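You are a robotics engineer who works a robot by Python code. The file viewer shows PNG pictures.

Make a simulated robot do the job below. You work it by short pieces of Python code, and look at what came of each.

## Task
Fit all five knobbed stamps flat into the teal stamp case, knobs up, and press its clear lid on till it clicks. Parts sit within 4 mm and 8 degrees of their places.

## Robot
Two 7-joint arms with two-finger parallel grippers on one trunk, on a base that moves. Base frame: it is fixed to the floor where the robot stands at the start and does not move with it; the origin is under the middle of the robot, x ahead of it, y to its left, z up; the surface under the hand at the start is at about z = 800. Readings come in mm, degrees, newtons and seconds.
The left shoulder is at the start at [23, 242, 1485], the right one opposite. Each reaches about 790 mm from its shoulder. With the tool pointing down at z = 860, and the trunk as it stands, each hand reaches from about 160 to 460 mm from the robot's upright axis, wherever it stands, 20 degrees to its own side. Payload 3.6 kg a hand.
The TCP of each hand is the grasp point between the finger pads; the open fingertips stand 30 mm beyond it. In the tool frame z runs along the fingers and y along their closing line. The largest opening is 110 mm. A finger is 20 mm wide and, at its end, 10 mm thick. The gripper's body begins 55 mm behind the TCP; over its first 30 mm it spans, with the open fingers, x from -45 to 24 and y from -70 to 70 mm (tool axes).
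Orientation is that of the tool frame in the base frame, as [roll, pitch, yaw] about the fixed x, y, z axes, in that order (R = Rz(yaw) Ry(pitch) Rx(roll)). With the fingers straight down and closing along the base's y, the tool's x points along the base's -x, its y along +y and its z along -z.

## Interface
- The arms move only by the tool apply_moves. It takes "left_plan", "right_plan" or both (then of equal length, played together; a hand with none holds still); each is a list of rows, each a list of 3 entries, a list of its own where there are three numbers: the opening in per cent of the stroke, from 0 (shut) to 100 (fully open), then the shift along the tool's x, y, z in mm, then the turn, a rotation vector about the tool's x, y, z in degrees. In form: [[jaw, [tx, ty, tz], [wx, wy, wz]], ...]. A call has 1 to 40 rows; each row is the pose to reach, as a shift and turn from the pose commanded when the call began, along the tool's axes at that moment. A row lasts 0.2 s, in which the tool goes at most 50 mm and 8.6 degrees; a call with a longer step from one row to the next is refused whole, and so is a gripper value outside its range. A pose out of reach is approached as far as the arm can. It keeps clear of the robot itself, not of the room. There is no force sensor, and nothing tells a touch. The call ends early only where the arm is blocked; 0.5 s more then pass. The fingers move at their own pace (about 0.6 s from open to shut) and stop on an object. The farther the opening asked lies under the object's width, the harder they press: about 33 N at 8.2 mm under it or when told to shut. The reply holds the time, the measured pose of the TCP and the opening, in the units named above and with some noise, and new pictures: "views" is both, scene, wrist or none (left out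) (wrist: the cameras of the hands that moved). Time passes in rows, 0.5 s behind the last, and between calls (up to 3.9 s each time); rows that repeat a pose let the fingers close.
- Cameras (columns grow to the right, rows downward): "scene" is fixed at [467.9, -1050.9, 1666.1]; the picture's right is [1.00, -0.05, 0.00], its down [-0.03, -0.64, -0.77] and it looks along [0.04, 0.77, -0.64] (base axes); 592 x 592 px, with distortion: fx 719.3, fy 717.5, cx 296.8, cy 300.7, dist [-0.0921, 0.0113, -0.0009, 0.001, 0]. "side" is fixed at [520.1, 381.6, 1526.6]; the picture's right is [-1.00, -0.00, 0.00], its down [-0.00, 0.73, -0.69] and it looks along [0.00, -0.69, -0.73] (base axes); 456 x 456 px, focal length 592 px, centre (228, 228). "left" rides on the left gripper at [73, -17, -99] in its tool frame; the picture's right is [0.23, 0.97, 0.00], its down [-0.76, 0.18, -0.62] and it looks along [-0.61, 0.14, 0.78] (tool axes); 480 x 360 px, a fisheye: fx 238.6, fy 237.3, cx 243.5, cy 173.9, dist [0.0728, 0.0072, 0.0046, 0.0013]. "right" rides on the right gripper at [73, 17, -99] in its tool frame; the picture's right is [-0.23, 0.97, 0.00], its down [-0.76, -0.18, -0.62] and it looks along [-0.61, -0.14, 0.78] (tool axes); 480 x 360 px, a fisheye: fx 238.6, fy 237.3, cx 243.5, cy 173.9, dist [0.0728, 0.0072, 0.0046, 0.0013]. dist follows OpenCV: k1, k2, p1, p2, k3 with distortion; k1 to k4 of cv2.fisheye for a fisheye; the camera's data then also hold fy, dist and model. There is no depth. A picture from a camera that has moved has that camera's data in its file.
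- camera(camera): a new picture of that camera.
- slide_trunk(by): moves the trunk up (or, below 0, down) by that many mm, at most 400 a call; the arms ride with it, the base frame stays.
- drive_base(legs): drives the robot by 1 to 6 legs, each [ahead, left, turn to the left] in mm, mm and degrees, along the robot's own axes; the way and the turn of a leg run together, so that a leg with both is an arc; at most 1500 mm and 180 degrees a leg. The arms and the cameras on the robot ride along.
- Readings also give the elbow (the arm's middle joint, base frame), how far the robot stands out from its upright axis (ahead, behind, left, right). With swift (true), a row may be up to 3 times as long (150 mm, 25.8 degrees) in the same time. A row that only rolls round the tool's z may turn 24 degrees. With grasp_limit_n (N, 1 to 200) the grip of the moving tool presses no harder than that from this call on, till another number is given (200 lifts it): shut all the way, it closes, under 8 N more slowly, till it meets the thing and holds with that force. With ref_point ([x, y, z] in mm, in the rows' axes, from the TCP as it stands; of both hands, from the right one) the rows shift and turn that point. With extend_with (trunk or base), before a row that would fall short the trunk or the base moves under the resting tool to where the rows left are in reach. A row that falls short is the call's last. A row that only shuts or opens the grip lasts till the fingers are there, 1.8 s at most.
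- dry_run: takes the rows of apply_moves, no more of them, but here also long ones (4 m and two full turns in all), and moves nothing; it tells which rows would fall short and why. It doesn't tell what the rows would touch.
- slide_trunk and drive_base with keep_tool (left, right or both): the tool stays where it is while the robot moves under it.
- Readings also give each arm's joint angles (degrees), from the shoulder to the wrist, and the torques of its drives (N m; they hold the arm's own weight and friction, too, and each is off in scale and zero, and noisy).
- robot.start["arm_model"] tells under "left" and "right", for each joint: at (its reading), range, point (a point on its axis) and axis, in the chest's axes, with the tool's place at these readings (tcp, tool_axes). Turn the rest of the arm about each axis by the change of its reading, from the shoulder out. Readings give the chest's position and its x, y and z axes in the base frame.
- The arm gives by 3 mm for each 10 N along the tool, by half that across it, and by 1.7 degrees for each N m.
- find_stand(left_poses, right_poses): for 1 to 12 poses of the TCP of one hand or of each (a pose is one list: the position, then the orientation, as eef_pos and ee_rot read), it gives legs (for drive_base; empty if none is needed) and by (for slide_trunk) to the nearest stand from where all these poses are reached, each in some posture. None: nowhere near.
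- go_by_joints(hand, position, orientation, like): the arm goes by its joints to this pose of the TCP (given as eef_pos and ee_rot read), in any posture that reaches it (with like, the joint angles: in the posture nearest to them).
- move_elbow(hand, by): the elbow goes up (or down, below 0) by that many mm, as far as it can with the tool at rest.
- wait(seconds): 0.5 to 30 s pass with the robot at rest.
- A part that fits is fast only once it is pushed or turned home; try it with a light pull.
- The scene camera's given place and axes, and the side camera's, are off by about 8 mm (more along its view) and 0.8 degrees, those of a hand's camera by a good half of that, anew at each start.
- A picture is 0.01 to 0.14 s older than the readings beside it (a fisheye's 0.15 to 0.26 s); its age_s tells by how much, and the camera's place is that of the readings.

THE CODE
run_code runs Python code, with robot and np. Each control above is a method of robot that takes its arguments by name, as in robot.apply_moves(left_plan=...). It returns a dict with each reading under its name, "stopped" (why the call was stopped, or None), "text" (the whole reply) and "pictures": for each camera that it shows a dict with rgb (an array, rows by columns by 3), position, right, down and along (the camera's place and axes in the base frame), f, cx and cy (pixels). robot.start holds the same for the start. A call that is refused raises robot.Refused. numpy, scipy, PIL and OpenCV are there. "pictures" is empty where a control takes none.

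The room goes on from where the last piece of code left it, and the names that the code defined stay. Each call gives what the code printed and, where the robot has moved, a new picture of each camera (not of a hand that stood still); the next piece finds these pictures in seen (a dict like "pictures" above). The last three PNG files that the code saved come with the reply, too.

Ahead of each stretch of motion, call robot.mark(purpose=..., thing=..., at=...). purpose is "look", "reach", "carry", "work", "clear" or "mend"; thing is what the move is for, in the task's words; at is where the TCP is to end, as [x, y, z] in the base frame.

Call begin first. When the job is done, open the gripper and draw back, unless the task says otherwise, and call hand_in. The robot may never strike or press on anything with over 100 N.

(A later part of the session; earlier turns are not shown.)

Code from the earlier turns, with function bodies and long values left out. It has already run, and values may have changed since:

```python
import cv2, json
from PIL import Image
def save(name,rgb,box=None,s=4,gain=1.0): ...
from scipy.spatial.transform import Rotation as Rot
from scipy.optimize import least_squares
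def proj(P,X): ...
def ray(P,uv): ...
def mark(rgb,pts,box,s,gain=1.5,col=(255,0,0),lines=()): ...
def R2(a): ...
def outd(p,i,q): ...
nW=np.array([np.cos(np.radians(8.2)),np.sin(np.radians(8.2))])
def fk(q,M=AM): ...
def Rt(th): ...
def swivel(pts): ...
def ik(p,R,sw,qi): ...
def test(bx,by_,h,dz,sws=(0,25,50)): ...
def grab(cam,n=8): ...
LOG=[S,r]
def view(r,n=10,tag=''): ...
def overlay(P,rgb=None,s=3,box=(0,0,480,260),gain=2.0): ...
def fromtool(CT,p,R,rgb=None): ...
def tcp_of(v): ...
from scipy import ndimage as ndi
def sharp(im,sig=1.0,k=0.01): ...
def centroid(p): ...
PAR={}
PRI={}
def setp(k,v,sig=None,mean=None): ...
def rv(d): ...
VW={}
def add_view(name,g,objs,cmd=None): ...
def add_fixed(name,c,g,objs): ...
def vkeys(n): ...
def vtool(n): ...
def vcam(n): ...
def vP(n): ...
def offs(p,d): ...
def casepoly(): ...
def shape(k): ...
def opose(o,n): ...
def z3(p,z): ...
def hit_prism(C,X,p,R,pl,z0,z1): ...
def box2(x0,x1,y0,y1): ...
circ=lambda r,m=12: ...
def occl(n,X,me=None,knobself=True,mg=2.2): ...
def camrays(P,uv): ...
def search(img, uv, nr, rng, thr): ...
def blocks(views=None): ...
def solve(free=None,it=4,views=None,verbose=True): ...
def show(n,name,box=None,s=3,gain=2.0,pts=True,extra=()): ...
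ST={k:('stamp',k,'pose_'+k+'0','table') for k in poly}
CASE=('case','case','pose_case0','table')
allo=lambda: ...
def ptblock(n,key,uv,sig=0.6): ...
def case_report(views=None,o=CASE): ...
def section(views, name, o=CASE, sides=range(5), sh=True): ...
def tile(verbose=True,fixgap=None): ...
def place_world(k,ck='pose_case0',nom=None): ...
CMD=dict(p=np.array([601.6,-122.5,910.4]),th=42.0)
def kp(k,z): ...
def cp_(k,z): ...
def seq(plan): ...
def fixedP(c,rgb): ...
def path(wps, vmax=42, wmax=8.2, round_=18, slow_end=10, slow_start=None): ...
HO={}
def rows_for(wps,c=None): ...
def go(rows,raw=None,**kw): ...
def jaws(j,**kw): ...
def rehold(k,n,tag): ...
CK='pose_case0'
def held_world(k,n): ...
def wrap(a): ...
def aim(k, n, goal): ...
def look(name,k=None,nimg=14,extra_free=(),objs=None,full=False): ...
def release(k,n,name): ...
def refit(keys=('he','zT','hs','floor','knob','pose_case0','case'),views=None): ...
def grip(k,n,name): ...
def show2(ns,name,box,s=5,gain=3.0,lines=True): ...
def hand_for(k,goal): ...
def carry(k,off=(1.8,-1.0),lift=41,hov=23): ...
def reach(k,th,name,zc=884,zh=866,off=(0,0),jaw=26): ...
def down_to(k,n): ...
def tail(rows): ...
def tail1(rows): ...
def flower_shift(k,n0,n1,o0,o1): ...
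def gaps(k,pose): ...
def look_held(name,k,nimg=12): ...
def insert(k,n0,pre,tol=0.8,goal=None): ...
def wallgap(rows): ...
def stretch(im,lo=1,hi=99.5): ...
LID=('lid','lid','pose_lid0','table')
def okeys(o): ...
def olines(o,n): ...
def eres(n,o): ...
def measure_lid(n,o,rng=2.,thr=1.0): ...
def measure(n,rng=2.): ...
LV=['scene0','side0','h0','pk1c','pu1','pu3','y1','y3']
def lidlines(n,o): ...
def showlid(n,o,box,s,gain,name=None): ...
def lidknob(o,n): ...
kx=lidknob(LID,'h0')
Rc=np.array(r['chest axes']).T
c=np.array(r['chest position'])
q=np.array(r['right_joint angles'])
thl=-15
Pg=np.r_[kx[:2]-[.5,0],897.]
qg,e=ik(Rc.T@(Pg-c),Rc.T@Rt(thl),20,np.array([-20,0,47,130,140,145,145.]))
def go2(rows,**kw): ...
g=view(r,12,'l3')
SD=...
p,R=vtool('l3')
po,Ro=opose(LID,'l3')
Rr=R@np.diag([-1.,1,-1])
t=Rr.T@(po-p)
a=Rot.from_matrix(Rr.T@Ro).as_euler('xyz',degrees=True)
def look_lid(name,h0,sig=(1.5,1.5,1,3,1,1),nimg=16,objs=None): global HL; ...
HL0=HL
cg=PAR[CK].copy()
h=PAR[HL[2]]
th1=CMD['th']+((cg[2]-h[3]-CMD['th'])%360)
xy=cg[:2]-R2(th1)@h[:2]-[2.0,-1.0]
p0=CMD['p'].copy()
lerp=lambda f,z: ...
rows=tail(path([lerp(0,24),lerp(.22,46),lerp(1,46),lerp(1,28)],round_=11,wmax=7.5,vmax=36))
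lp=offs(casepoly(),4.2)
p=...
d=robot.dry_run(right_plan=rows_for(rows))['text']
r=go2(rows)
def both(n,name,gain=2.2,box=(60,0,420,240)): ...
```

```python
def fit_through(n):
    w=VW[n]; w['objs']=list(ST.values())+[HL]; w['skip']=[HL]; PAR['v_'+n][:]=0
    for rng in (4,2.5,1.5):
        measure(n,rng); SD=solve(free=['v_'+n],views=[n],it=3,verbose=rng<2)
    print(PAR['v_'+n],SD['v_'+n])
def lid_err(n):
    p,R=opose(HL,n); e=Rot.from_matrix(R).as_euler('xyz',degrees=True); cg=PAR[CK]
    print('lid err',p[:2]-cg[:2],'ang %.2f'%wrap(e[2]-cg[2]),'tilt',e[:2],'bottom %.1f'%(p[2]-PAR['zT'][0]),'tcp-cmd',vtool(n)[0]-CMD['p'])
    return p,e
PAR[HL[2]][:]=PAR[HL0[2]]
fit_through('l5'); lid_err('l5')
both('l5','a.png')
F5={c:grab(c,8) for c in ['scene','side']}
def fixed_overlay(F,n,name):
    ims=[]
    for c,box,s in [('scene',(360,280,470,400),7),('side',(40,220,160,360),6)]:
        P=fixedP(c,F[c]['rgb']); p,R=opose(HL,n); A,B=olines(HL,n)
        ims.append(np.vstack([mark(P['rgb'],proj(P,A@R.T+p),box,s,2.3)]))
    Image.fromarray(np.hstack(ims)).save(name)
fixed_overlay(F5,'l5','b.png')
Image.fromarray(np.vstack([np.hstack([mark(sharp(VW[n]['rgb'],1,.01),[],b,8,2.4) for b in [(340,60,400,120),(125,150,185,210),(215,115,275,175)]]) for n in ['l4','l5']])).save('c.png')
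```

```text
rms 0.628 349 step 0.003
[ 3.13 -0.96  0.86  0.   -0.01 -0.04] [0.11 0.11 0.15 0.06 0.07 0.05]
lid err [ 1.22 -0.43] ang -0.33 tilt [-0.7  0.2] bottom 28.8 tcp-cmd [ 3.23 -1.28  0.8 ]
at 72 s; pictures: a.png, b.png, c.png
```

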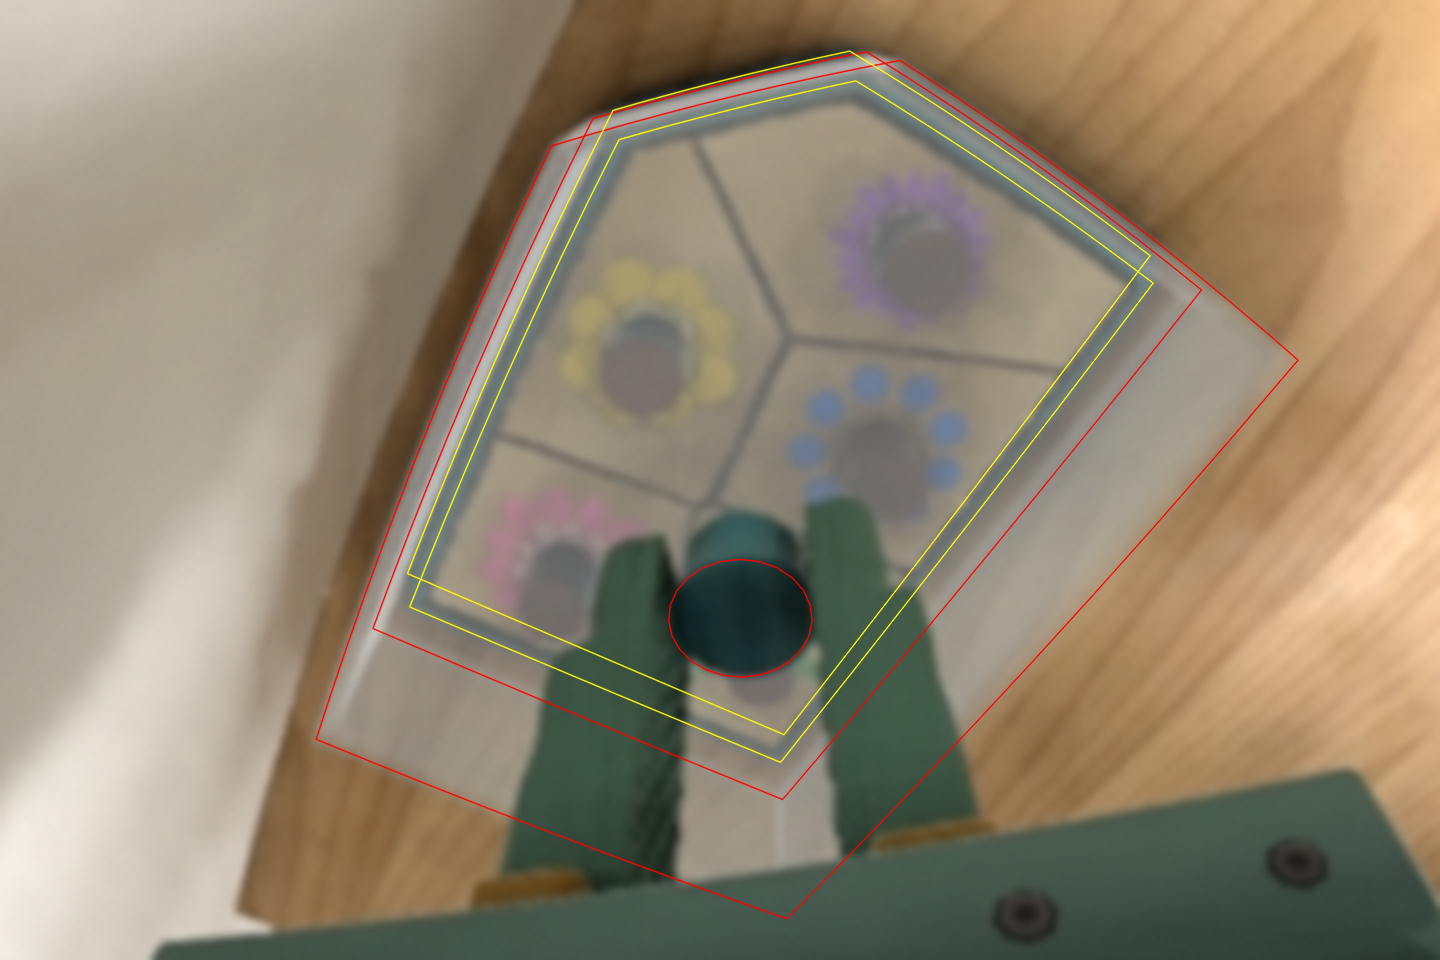

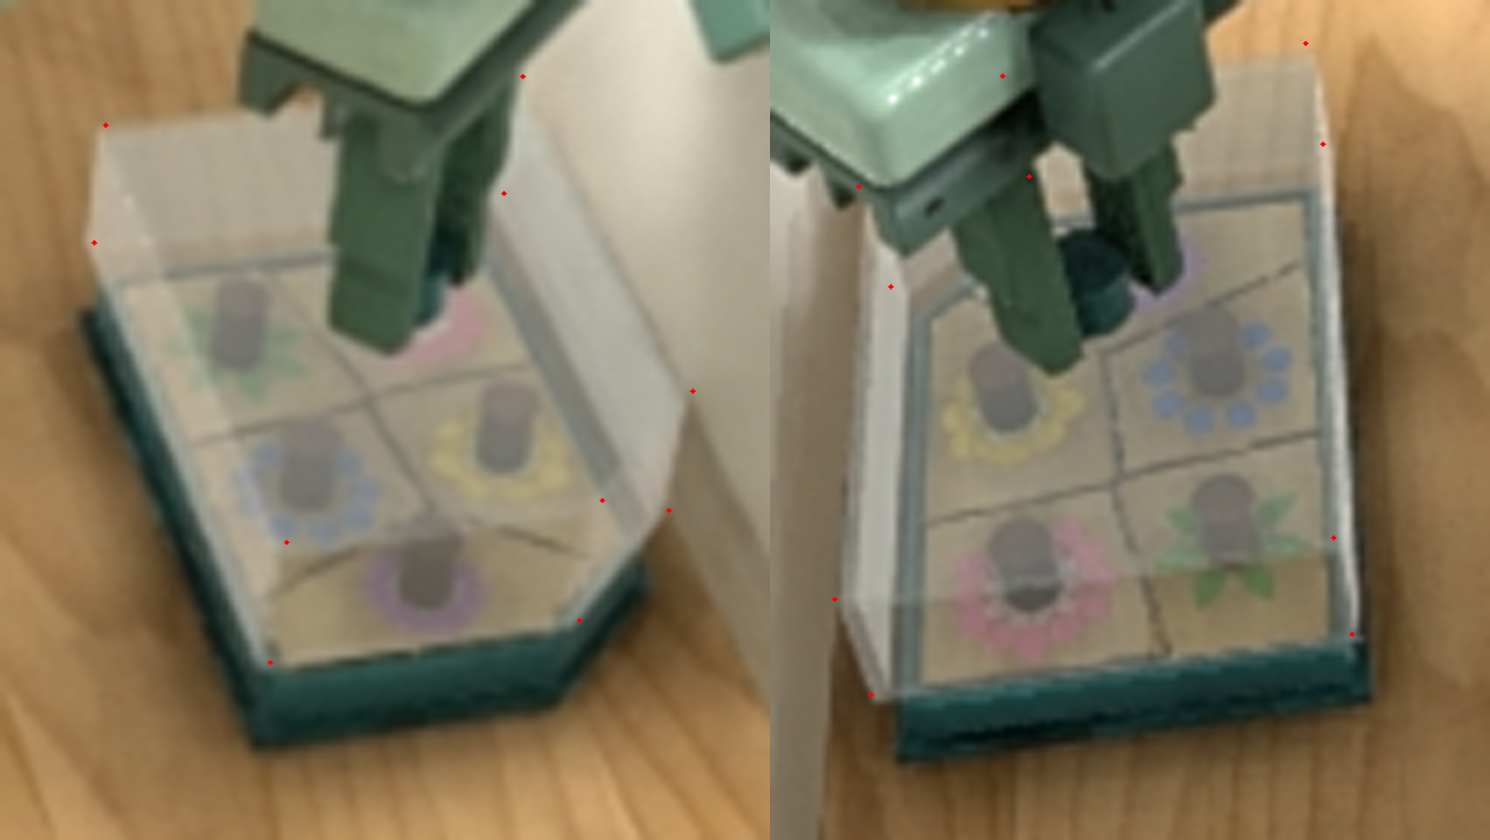

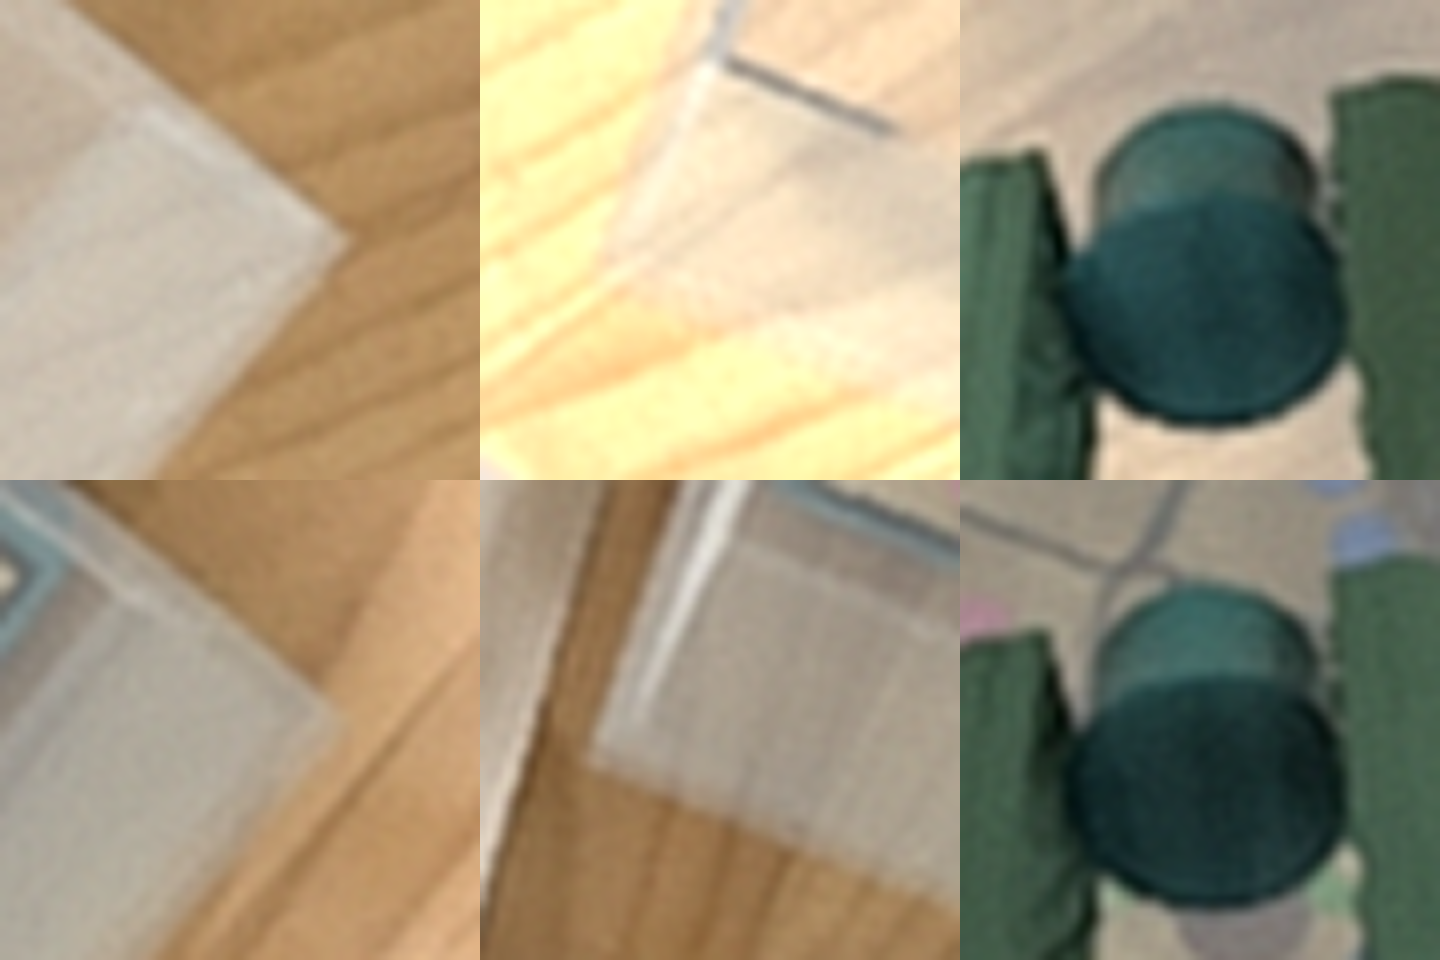

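```python
def rawpix(P,X): return proj(P,X)
def photo_fit(n,refs,init=None):
    zt=PAR['zT'][0]+PAR['hs'][0]+PAR['floor'][0]; cg=PAR[CK]; X,Y=np.meshgrid(np.arange(-50,50,.7),np.arange(-72,72,.7)); q=np.c_[X.ravel(),Y.ravel()]
    cp=casepoly(); q=q[np.all([outd(cp,i,q)<-1.8 for i in range(5)],0)]; Xw=z3(q@R2(cg[2]).T+cg[:2],zt)
    def feat(m):
        a=VW[m]['rgb'].astype(float); f=np.stack([a.mean(2),(a[...,0]-a[...,1])*2,(a[...,2]-a[...,1])*2],-1)
        return ndi.gaussian_filter(f,(.6,.6,0))-ndi.gaussian_filter(f,(3,3,0))
    sm=lambda f,u:np.stack([ndi.map_coordinates(f[...,c],[u[:,1],u[:,0]],order=1) for c in range(3)],1)
    def vis(m):
        u=proj(vP(m),Xw); ok=~occl(m,Xw,None,True,4.0)&(u[:,1]>4)
        if m==n:
            p,R=opose(HL,n); ok&=~hit_prism(vcam(n)[0],Xw,p,R,circ(15),PAR['lid'][1],PAR['lid'][1]+18)
        return ok
    vn=vis(n); fn=feat(n); data=[]
    for m in refs:
        ok=vn&vis(m)
        if ST['blue'] not in VW[m]['objs']:
            x=PAR[ST['blue'][2]]; b=shape('blue')@R2(x[2]).T+x[:2]; ok&=~np.all([outd(b,i,Xw[:,:2])<5 for i in range(4)],0)
        a=sm(feat(m),proj(vP(m),Xw[ok])); data.append((Xw[ok],a/np.sqrt((a**2).mean())))
    k='v_'+n
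    def f(v):
        PAR[k][:]=v; P=vP(n); out=[]
        for Xo,a in data:
            b=sm(fn,proj(P,Xo)); out.append((a-b/np.sqrt((b**2).mean())).ravel()/3)
        return np.r_[np.concatenate(out),v/PRI[k][1]]
    jac=lambda v:np.array([(f(v+e)-f(v-e))/(2*e.sum()) for e in np.diag([.1,.1,.1,.02,.02,.02])]).T
    s=least_squares(f,PAR[k].copy() if init is None else init,jac=jac,max_nfev=15); PAR[k][:]=s.x
    print('photo',refs,s.x,'n',[len(d[0]) for d in data],'ncc %.2f'%(1-np.mean((s.fun[:-6]*3)**2)/2)); return s.x
for refs in (['y6'],['b6'],['y6','b6']): photo_fit('l5',refs); lid_err('l5')
def fixed_lid(F,n,verbose=True):
    p,R=opose(HL,n); A,B=olines(HL,n); pose=np.r_[p,0,0,0]; 
    def geo(v): Rr=rv(v[3:6])@R; return A@Rr.T+v[:3],B@Rr.T+v[:3]
    use={'scene':[(4,'w'),(3,'w'),(2,'l'),(1,'l'),(5,'l'),(6,'l'),(9,'l')],'side':[(0,'w'),(4,'w'),(2,'l'),(7,'l'),(8,'l'),(9,'l')]}
    for rng in (2.5,1.5):
        Aw,Bw=geo(pose); M=[]
        for c in use:
            P=fixedP(c,F[c]['rgb']); rgb=P['rgb']; Cc=np.asarray(P['position']); white=rgb[...,2]; cl=R.T@(Cc-p)
            for j in range(5):
                e=B[j]-A[j]; nn=np.array([e[1],-e[0],0])/np.linalg.norm(e)
                i=j+5*int(np.argmax([((A[j+5*m]-cl)@nn)/(cl[2]-A[j+5*m][2]) for m in range(2)]))
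                s=np.linspace(.08,.92,24)[:,None]; X=Aw[i]*(1-s)+Bw[i]*s; uv=proj(P,X); tg=uv[-1]-uv[0]; tg/=np.linalg.norm(tg); nr=np.tile([-tg[1],tg[0]],(24,1)); nr*=np.sign((proj(P,X[0]+R@nn)-uv[0])@nr[0])
                pt,Rt_=vtool(n); oc=hit_prism(Cc,X,pt,Rt_,box2(-14,14,-30,30),-50,32)|hit_prism(Cc,X,pt,Rt_,box2(-48,28,-62,62),-220,-48)
                q,ok,b=search(white,uv,nr,rng,2.5); ok&=~oc
                if ok.sum()>4: M.append((c,P,i,ray(P,q[ok])))
        def f(v,rep=False):
            Aw,Bw=geo(v); out=[]
            for c,P,i,d in M:
                Cc=np.asarray(P['position']); N=np.cross(Aw[i]-Cc,Bw[i]-Cc); out.append(d@(N/np.linalg.norm(N))*P['f']/.5)
            if rep: return [(c,i,len(o),round(float(np.median(o)*.5),2)) for (c,P,i,d),o in zip(M,out)]
            return np.r_[np.concatenate(out),v[3:5]/.5]
        pose=least_squares(f,pose,loss='soft_l1').x
    e=Rot.from_matrix(rv(pose[3:])@R).as_euler('xyz',degrees=True); cg=PAR[CK]
    print('fixed cams: lid err',pose[:2]-cg[:2],'ang %.2f'%wrap(e[2]-cg[2]),'tilt',e[:2],'bottom %.1f'%(pose[2]-PAR['zT'][0]))
    if verbose: print(f(pose,True))
    return pose[:3],e
fixed_lid(F5,'l5')
both('l5','a.png')
```

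```text
photo ['y6'] [ 3.01 -0.75  0.25  0.02  0.12  0.01] n [4911] ncc 0.86
lid err [ 0.94 -0.2 ] ang -0.29 tilt [-0.66  0.32] bottom 28.2 tcp-cmd [ 3.11 -1.07  0.2 ]
photo ['b6'] [ 2.99 -0.76  0.27 -0.04  0.08 -0.08] n [4879] ncc 0.86
lid err [ 0.96 -0.28] ang -0.37 tilt [-0.73  0.29] bottom 28.2 tcp-cmd [ 3.08 -1.07  0.22]
photo ['y6', 'b6'] [ 3.15 -0.77  0.23  0.01  0.2  -0.04] n [4916, 4875] ncc 0.86
lid err [ 0.97 -0.23] ang -0.33 tilt [-0.66  0.41] bottom 28.2 tcp-cmd [ 3.24 -1.08  0.17]
fixed cams: lid err [-0.53  0.38] ang -0.59 tilt [-0.56  1.03] bottom 25.3
[('scene', 5, 24, -0.17), ('scene', 6, 24, 0.19), ('scene', 2, 21, -0.05), ('scene', 3, 5, 0.3), ('scene', 9, 24, 0.1), ('side', 2, 9, 0.35), ('side', 8, 12, 0.05), ('side', 9, 24, 0.06)]
at 72 s; pictures: a.png
```

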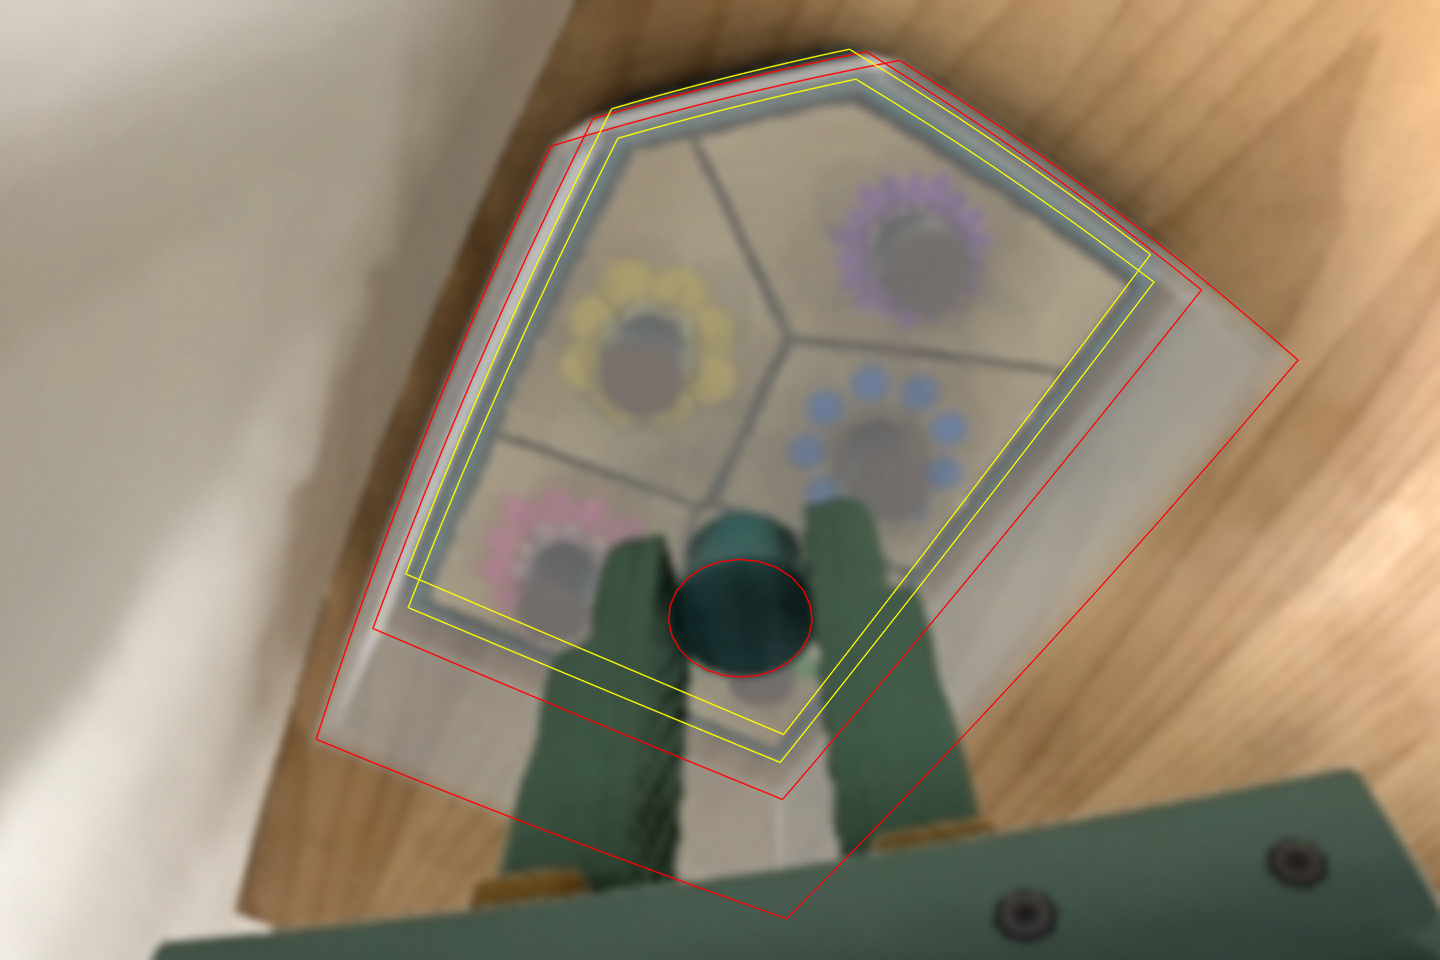

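```python
xy=CMD['p'][:2]+[-.4,.05]; th=CMD['th']+.35; ZL=868.5
rows=[(0,np.r_[xy,ZL+z],th) for z in (24,19.5,15,11.5,9.3,9.0)]
r=go2(rows)
def look_on(name,nimg=14):
    global HL
    g=view(LOG[-1],nimg,name); key='held_lid_'+name; setp(key,PAR[HL0[2]],.05); HL=('lid','lid',key,'hand')
    add_view(name,g,list(ST.values())+[HL]); PRI['v_'+name][1][:3]=[2.5,2.5,2.5]; VW[name]['skip']=[HL]
    photo_fit(name,['y6','b6'],init=np.array([2.5,-.8,0,0,0,0.])); lid_err(name)
    F={c:grab(c,6) for c in ['scene','side']}; FS[name]=F; fixed_lid(F,name)
    Image.fromarray(np.hstack([mark(F['scene']['rgb'],[],(360,290,470,400),7,2.3),mark(F['side']['rgb'],[],(45,230,155,358),6,2.5)[:768].repeat(1,0)[np.clip(np.arange(770),0,767)]])).save('b.png')
    both(name,'a.png')
FS={}
look_on('l6')
```

```text
rows 6 t 73.2 stopped None pos [705.2, -166.0, 877.0] -cmd [-0.71 -0.62 -0.5 ] rot [179.8, -0.1, -38.5] dyaw -0.05 open 21.4 q [20.1, 18.1, 20.2, 83.7, 141.4, 133.5, 9.2] tau [11.6, 6.1, 1.75, 6.37, -0.01, 0.0, 0.01] chest [109.1, -83.7, 1294.6]
photo ['y6', 'b6'] [ 2.95 -1.21  1.39  0.04  0.25 -0.03] n [4709, 4796] ncc 0.87
lid err [ 0.29 -0.62] ang 0.21 tilt [-0.73  0.47] bottom 10.3 tcp-cmd [ 3.03 -1.42  1.31]
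fixed cams: lid err [-0.4   0.01] ang -0.24 tilt [-0.61  0.58] bottom 7.3
[('scene', 5, 24, 0.04), ('scene', 6, 24, -0.03), ('scene', 2, 21, 0.05), ('scene', 9, 24, 0.22), ('side', 2, 20, 0.38), ('side', 8, 24, 0.01), ('side', 9, 24, 0.1)]
at 73 s; pictures: scene, right, side, b.png, a.png
```

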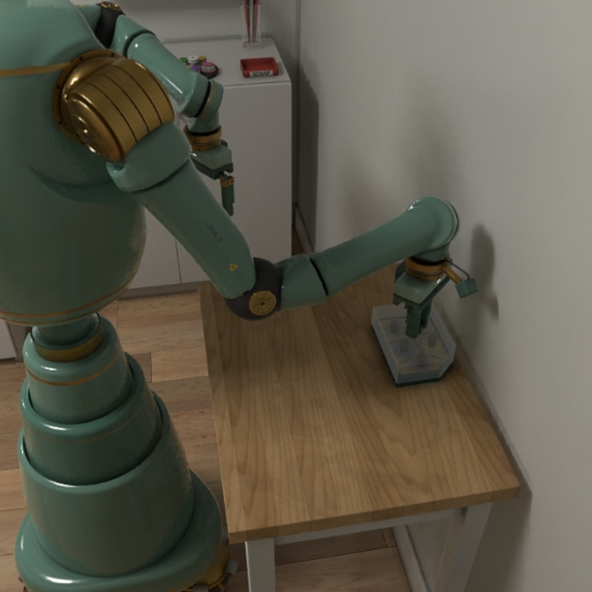

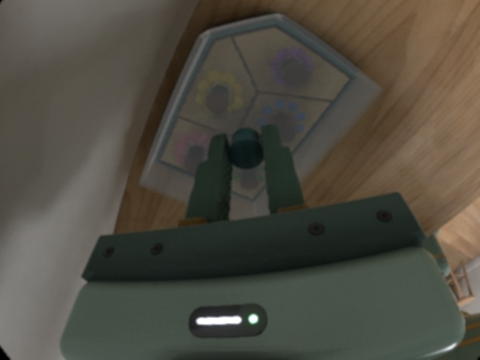

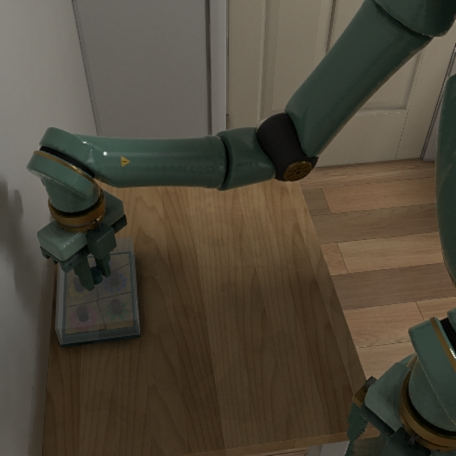

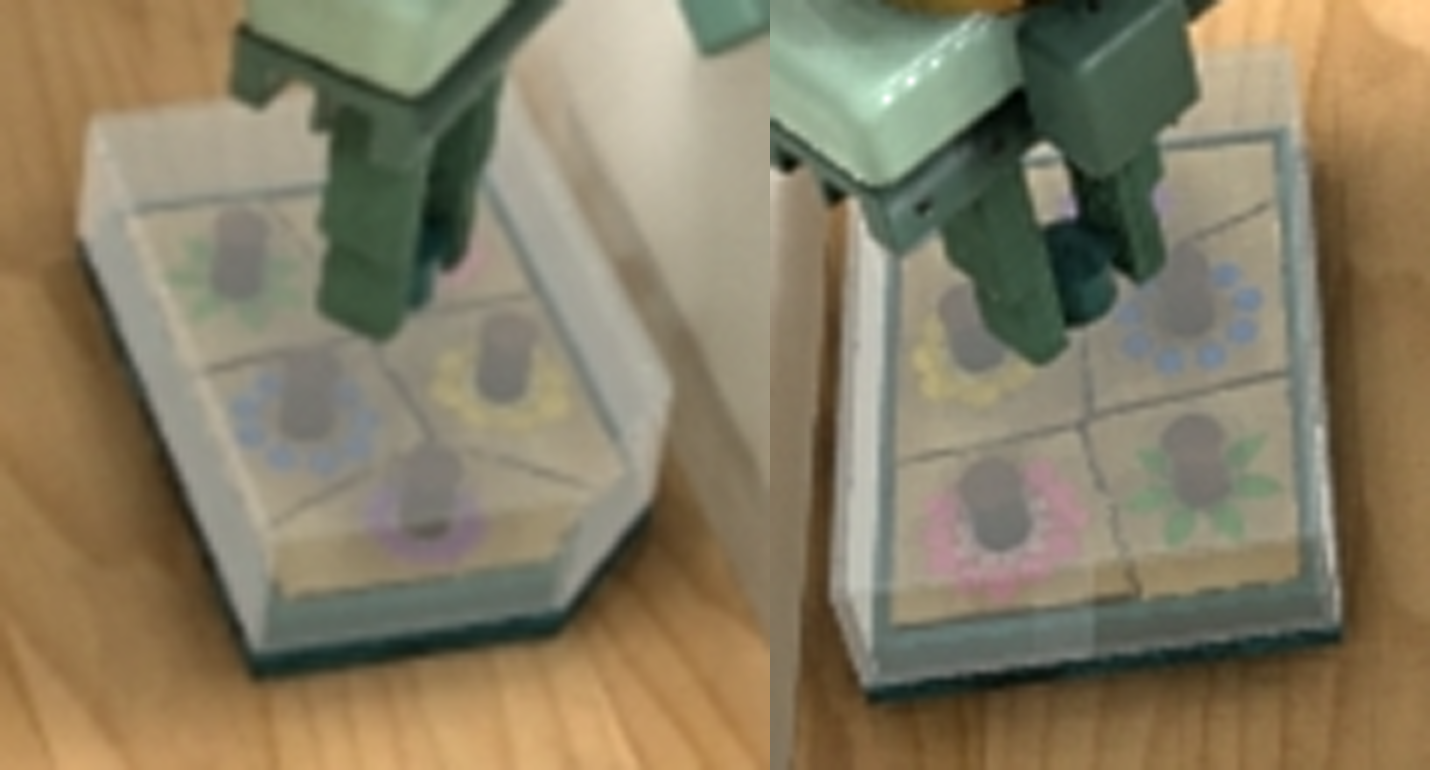

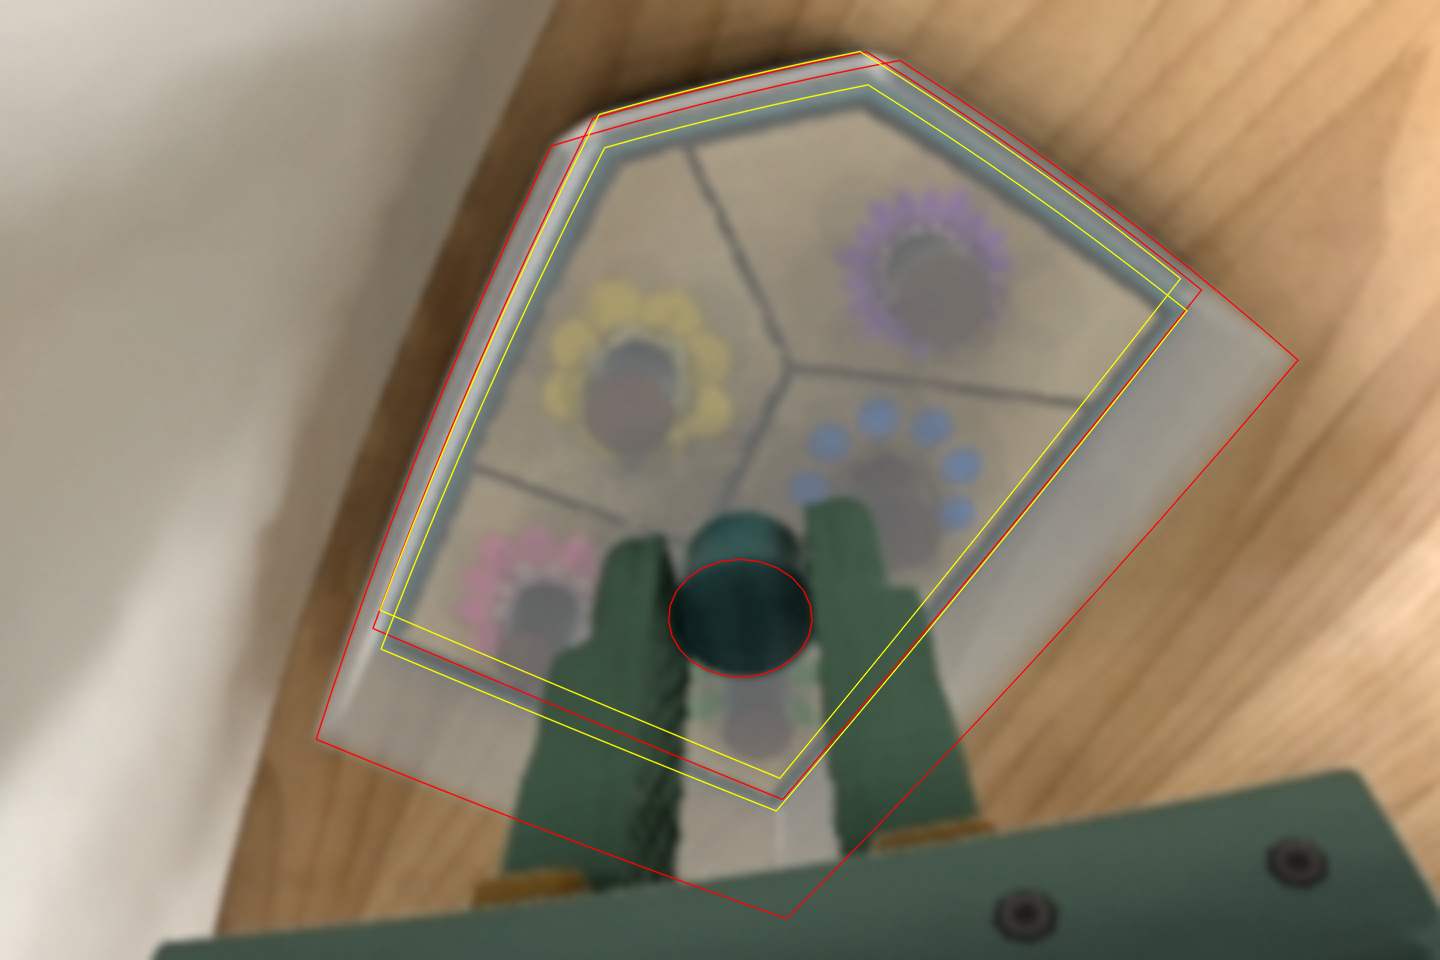

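```python
def force(r,r0):
    q=np.array(r['right_joint angles']); Rc=np.array(r['chest axes']).T; J=np.array([(fk(q+e)[0]-fk(q-e)[0])/np.radians(.2) for e in np.eye(7)*.1])@Rc.T/1000
    dt=np.array(r['right_joint torques'])-np.array(r0['right_joint torques'])
    Fz=-(J[:,2]@dt)/(J[:,2]@J[:,2]); F=np.linalg.lstsq(J,-dt,rcond=None)[0]; print('force on hand: z only %.1f'%Fz,'xyz',F); return Fz
r0=LOG[-1]
robot.mark(purpose='work',thing='clear lid',at=[*CMD['p'][:2],873])
xy=CMD['p'][:2].copy(); th=CMD['th']
rows=[(0,np.r_[xy,z],th) for z in (875,872.5,870,867.5,865,863.3,863)]
r=go2(rows); force(r,r0)
look_on('l7')
```

```text
rows 7 t 74.7 stopped None pos [707.3, -167.3, 874.2] -cmd [ 1.39 -1.92 11.2 ] rot [180.0, -0.4, -38.6] dyaw -0.15 open 21.4 q [20.6, 17.3, 21.2, 82.5, 141.4, 131.5, 9.3] tau [3.09, 0.9, -0.36, 0.53, 0.36, 0.03, 0.02] chest [105.4, -83.0, 1294.6]
force on hand: z only 22.6 xyz [ 2.03 -0.84 21.07]
photo ['y6', 'b6'] [ 1.94 -1.26  0.42  0.01  0.21 -0.04] n [4639, 4759] ncc 0.88
lid err [ 0.75 -1.28] ang 0.15 tilt [-0.78  0.09] bottom 6.1 tcp-cmd [ 3.01 -2.09 11.6 ]
fixed cams: lid err [-0.03 -0.15] ang -0.30 tilt [-0.39  0.53] bottom 3.6
[('scene', 5, 24, 0.01), ('scene', 6, 24, -0.0), ('scene', 2, 21, 0.11), ('scene', 9, 24, 0.23), ('side', 2, 20, 0.35), ('side', 8, 24, 0.03), ('side', 9, 24, 0.18)]
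at 75 s; pictures: scene, right, side, b.png, a.png
```

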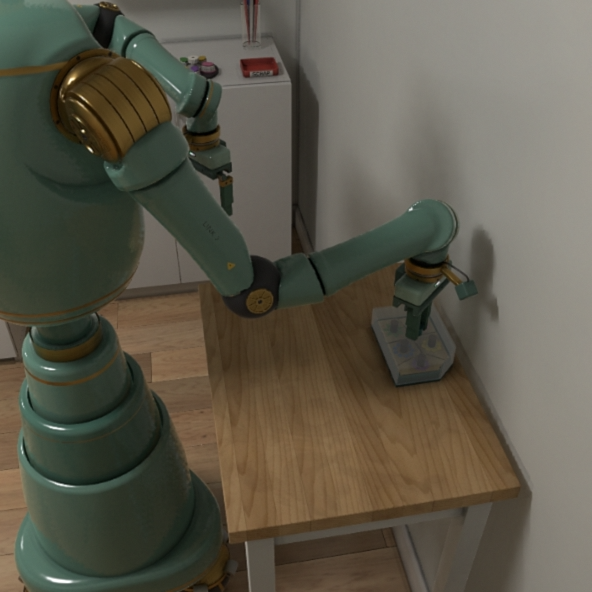

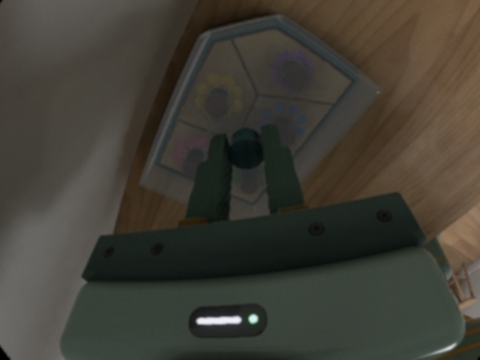

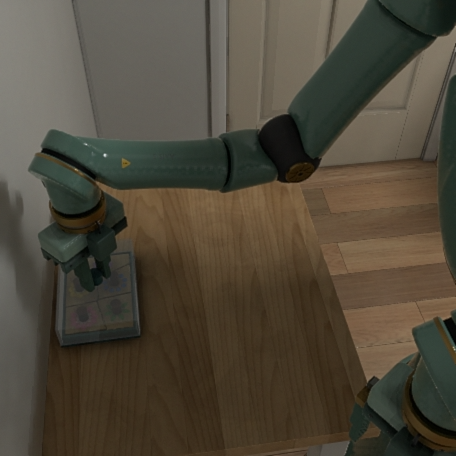

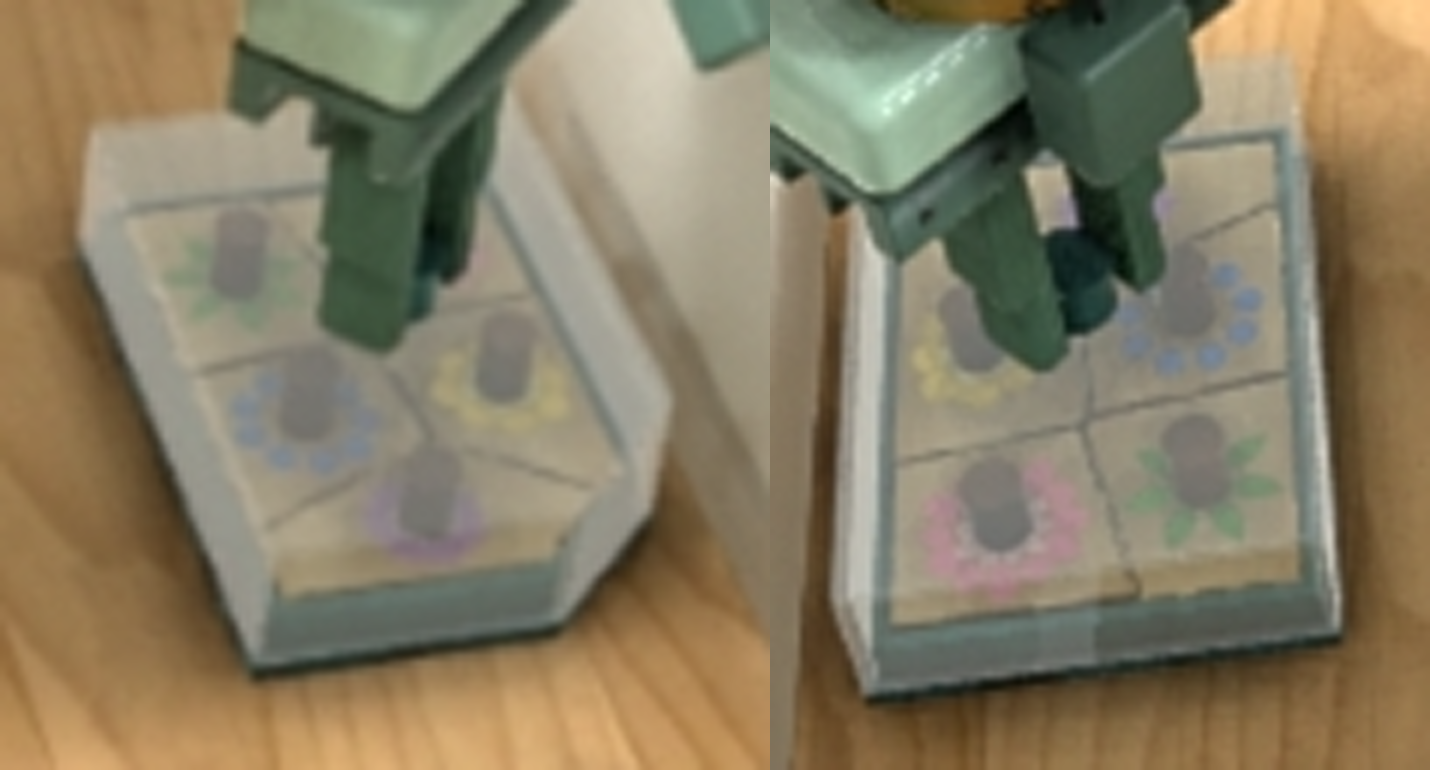

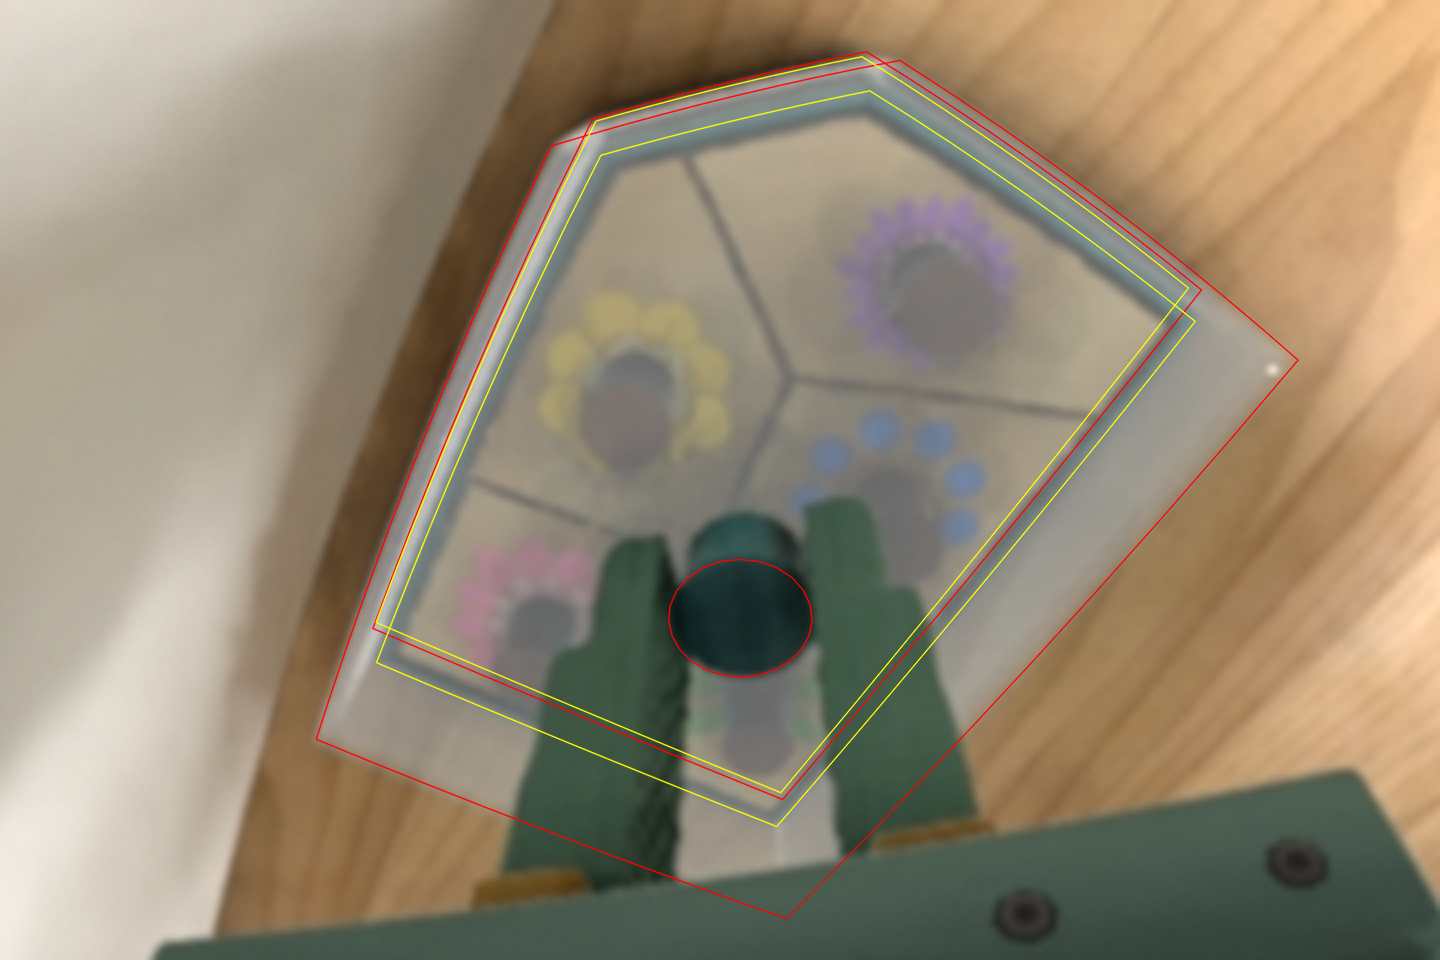

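```python
rows=[(0,np.r_[xy,z],th) for z in (861,858.5,856.5,856)]
r=go2(rows); force(r,r0)
look_on('l8')
```

```text
rows 4 t 75.7 stopped None pos [707.3, -167.3, 874.1] -cmd [ 1.39 -1.92 18.1 ] rot [-179.9, -0.5, -38.6] dyaw -0.15 open 21.4 q [20.8, 17.1, 21.5, 82.1, 141.4, 130.9, 9.4] tau [-1.16, -2.83, -0.64, -4.21, 0.52, -0.47, 0.06] chest [103.1, -83.0, 1295.5]
force on hand: z only 36.5 xyz [-4.89 -3.88 40.93]
photo ['y6', 'b6'] [ 1.33 -0.45  0.91 -0.    0.2  -0.02] n [4603, 4740] ncc 0.88
lid err [ 0.92 -1.26] ang 0.13 tilt [-0.79 -0.11] bottom 6.0 tcp-cmd [ 2.94 -2.1  18.53]
fixed cams: lid err [ 0.04 -0.06] ang -0.31 tilt [-0.36  0.47] bottom 3.6
[('scene', 5, 24, 0.01), ('scene', 6, 24, -0.01), ('scene', 2, 21, 0.1), ('scene', 9, 24, 0.21), ('side', 2, 20, 0.36), ('side', 8, 24, 0.01), ('side', 9, 24, 0.12)]
at 76 s; pictures: scene, side, b.png, a.png
```

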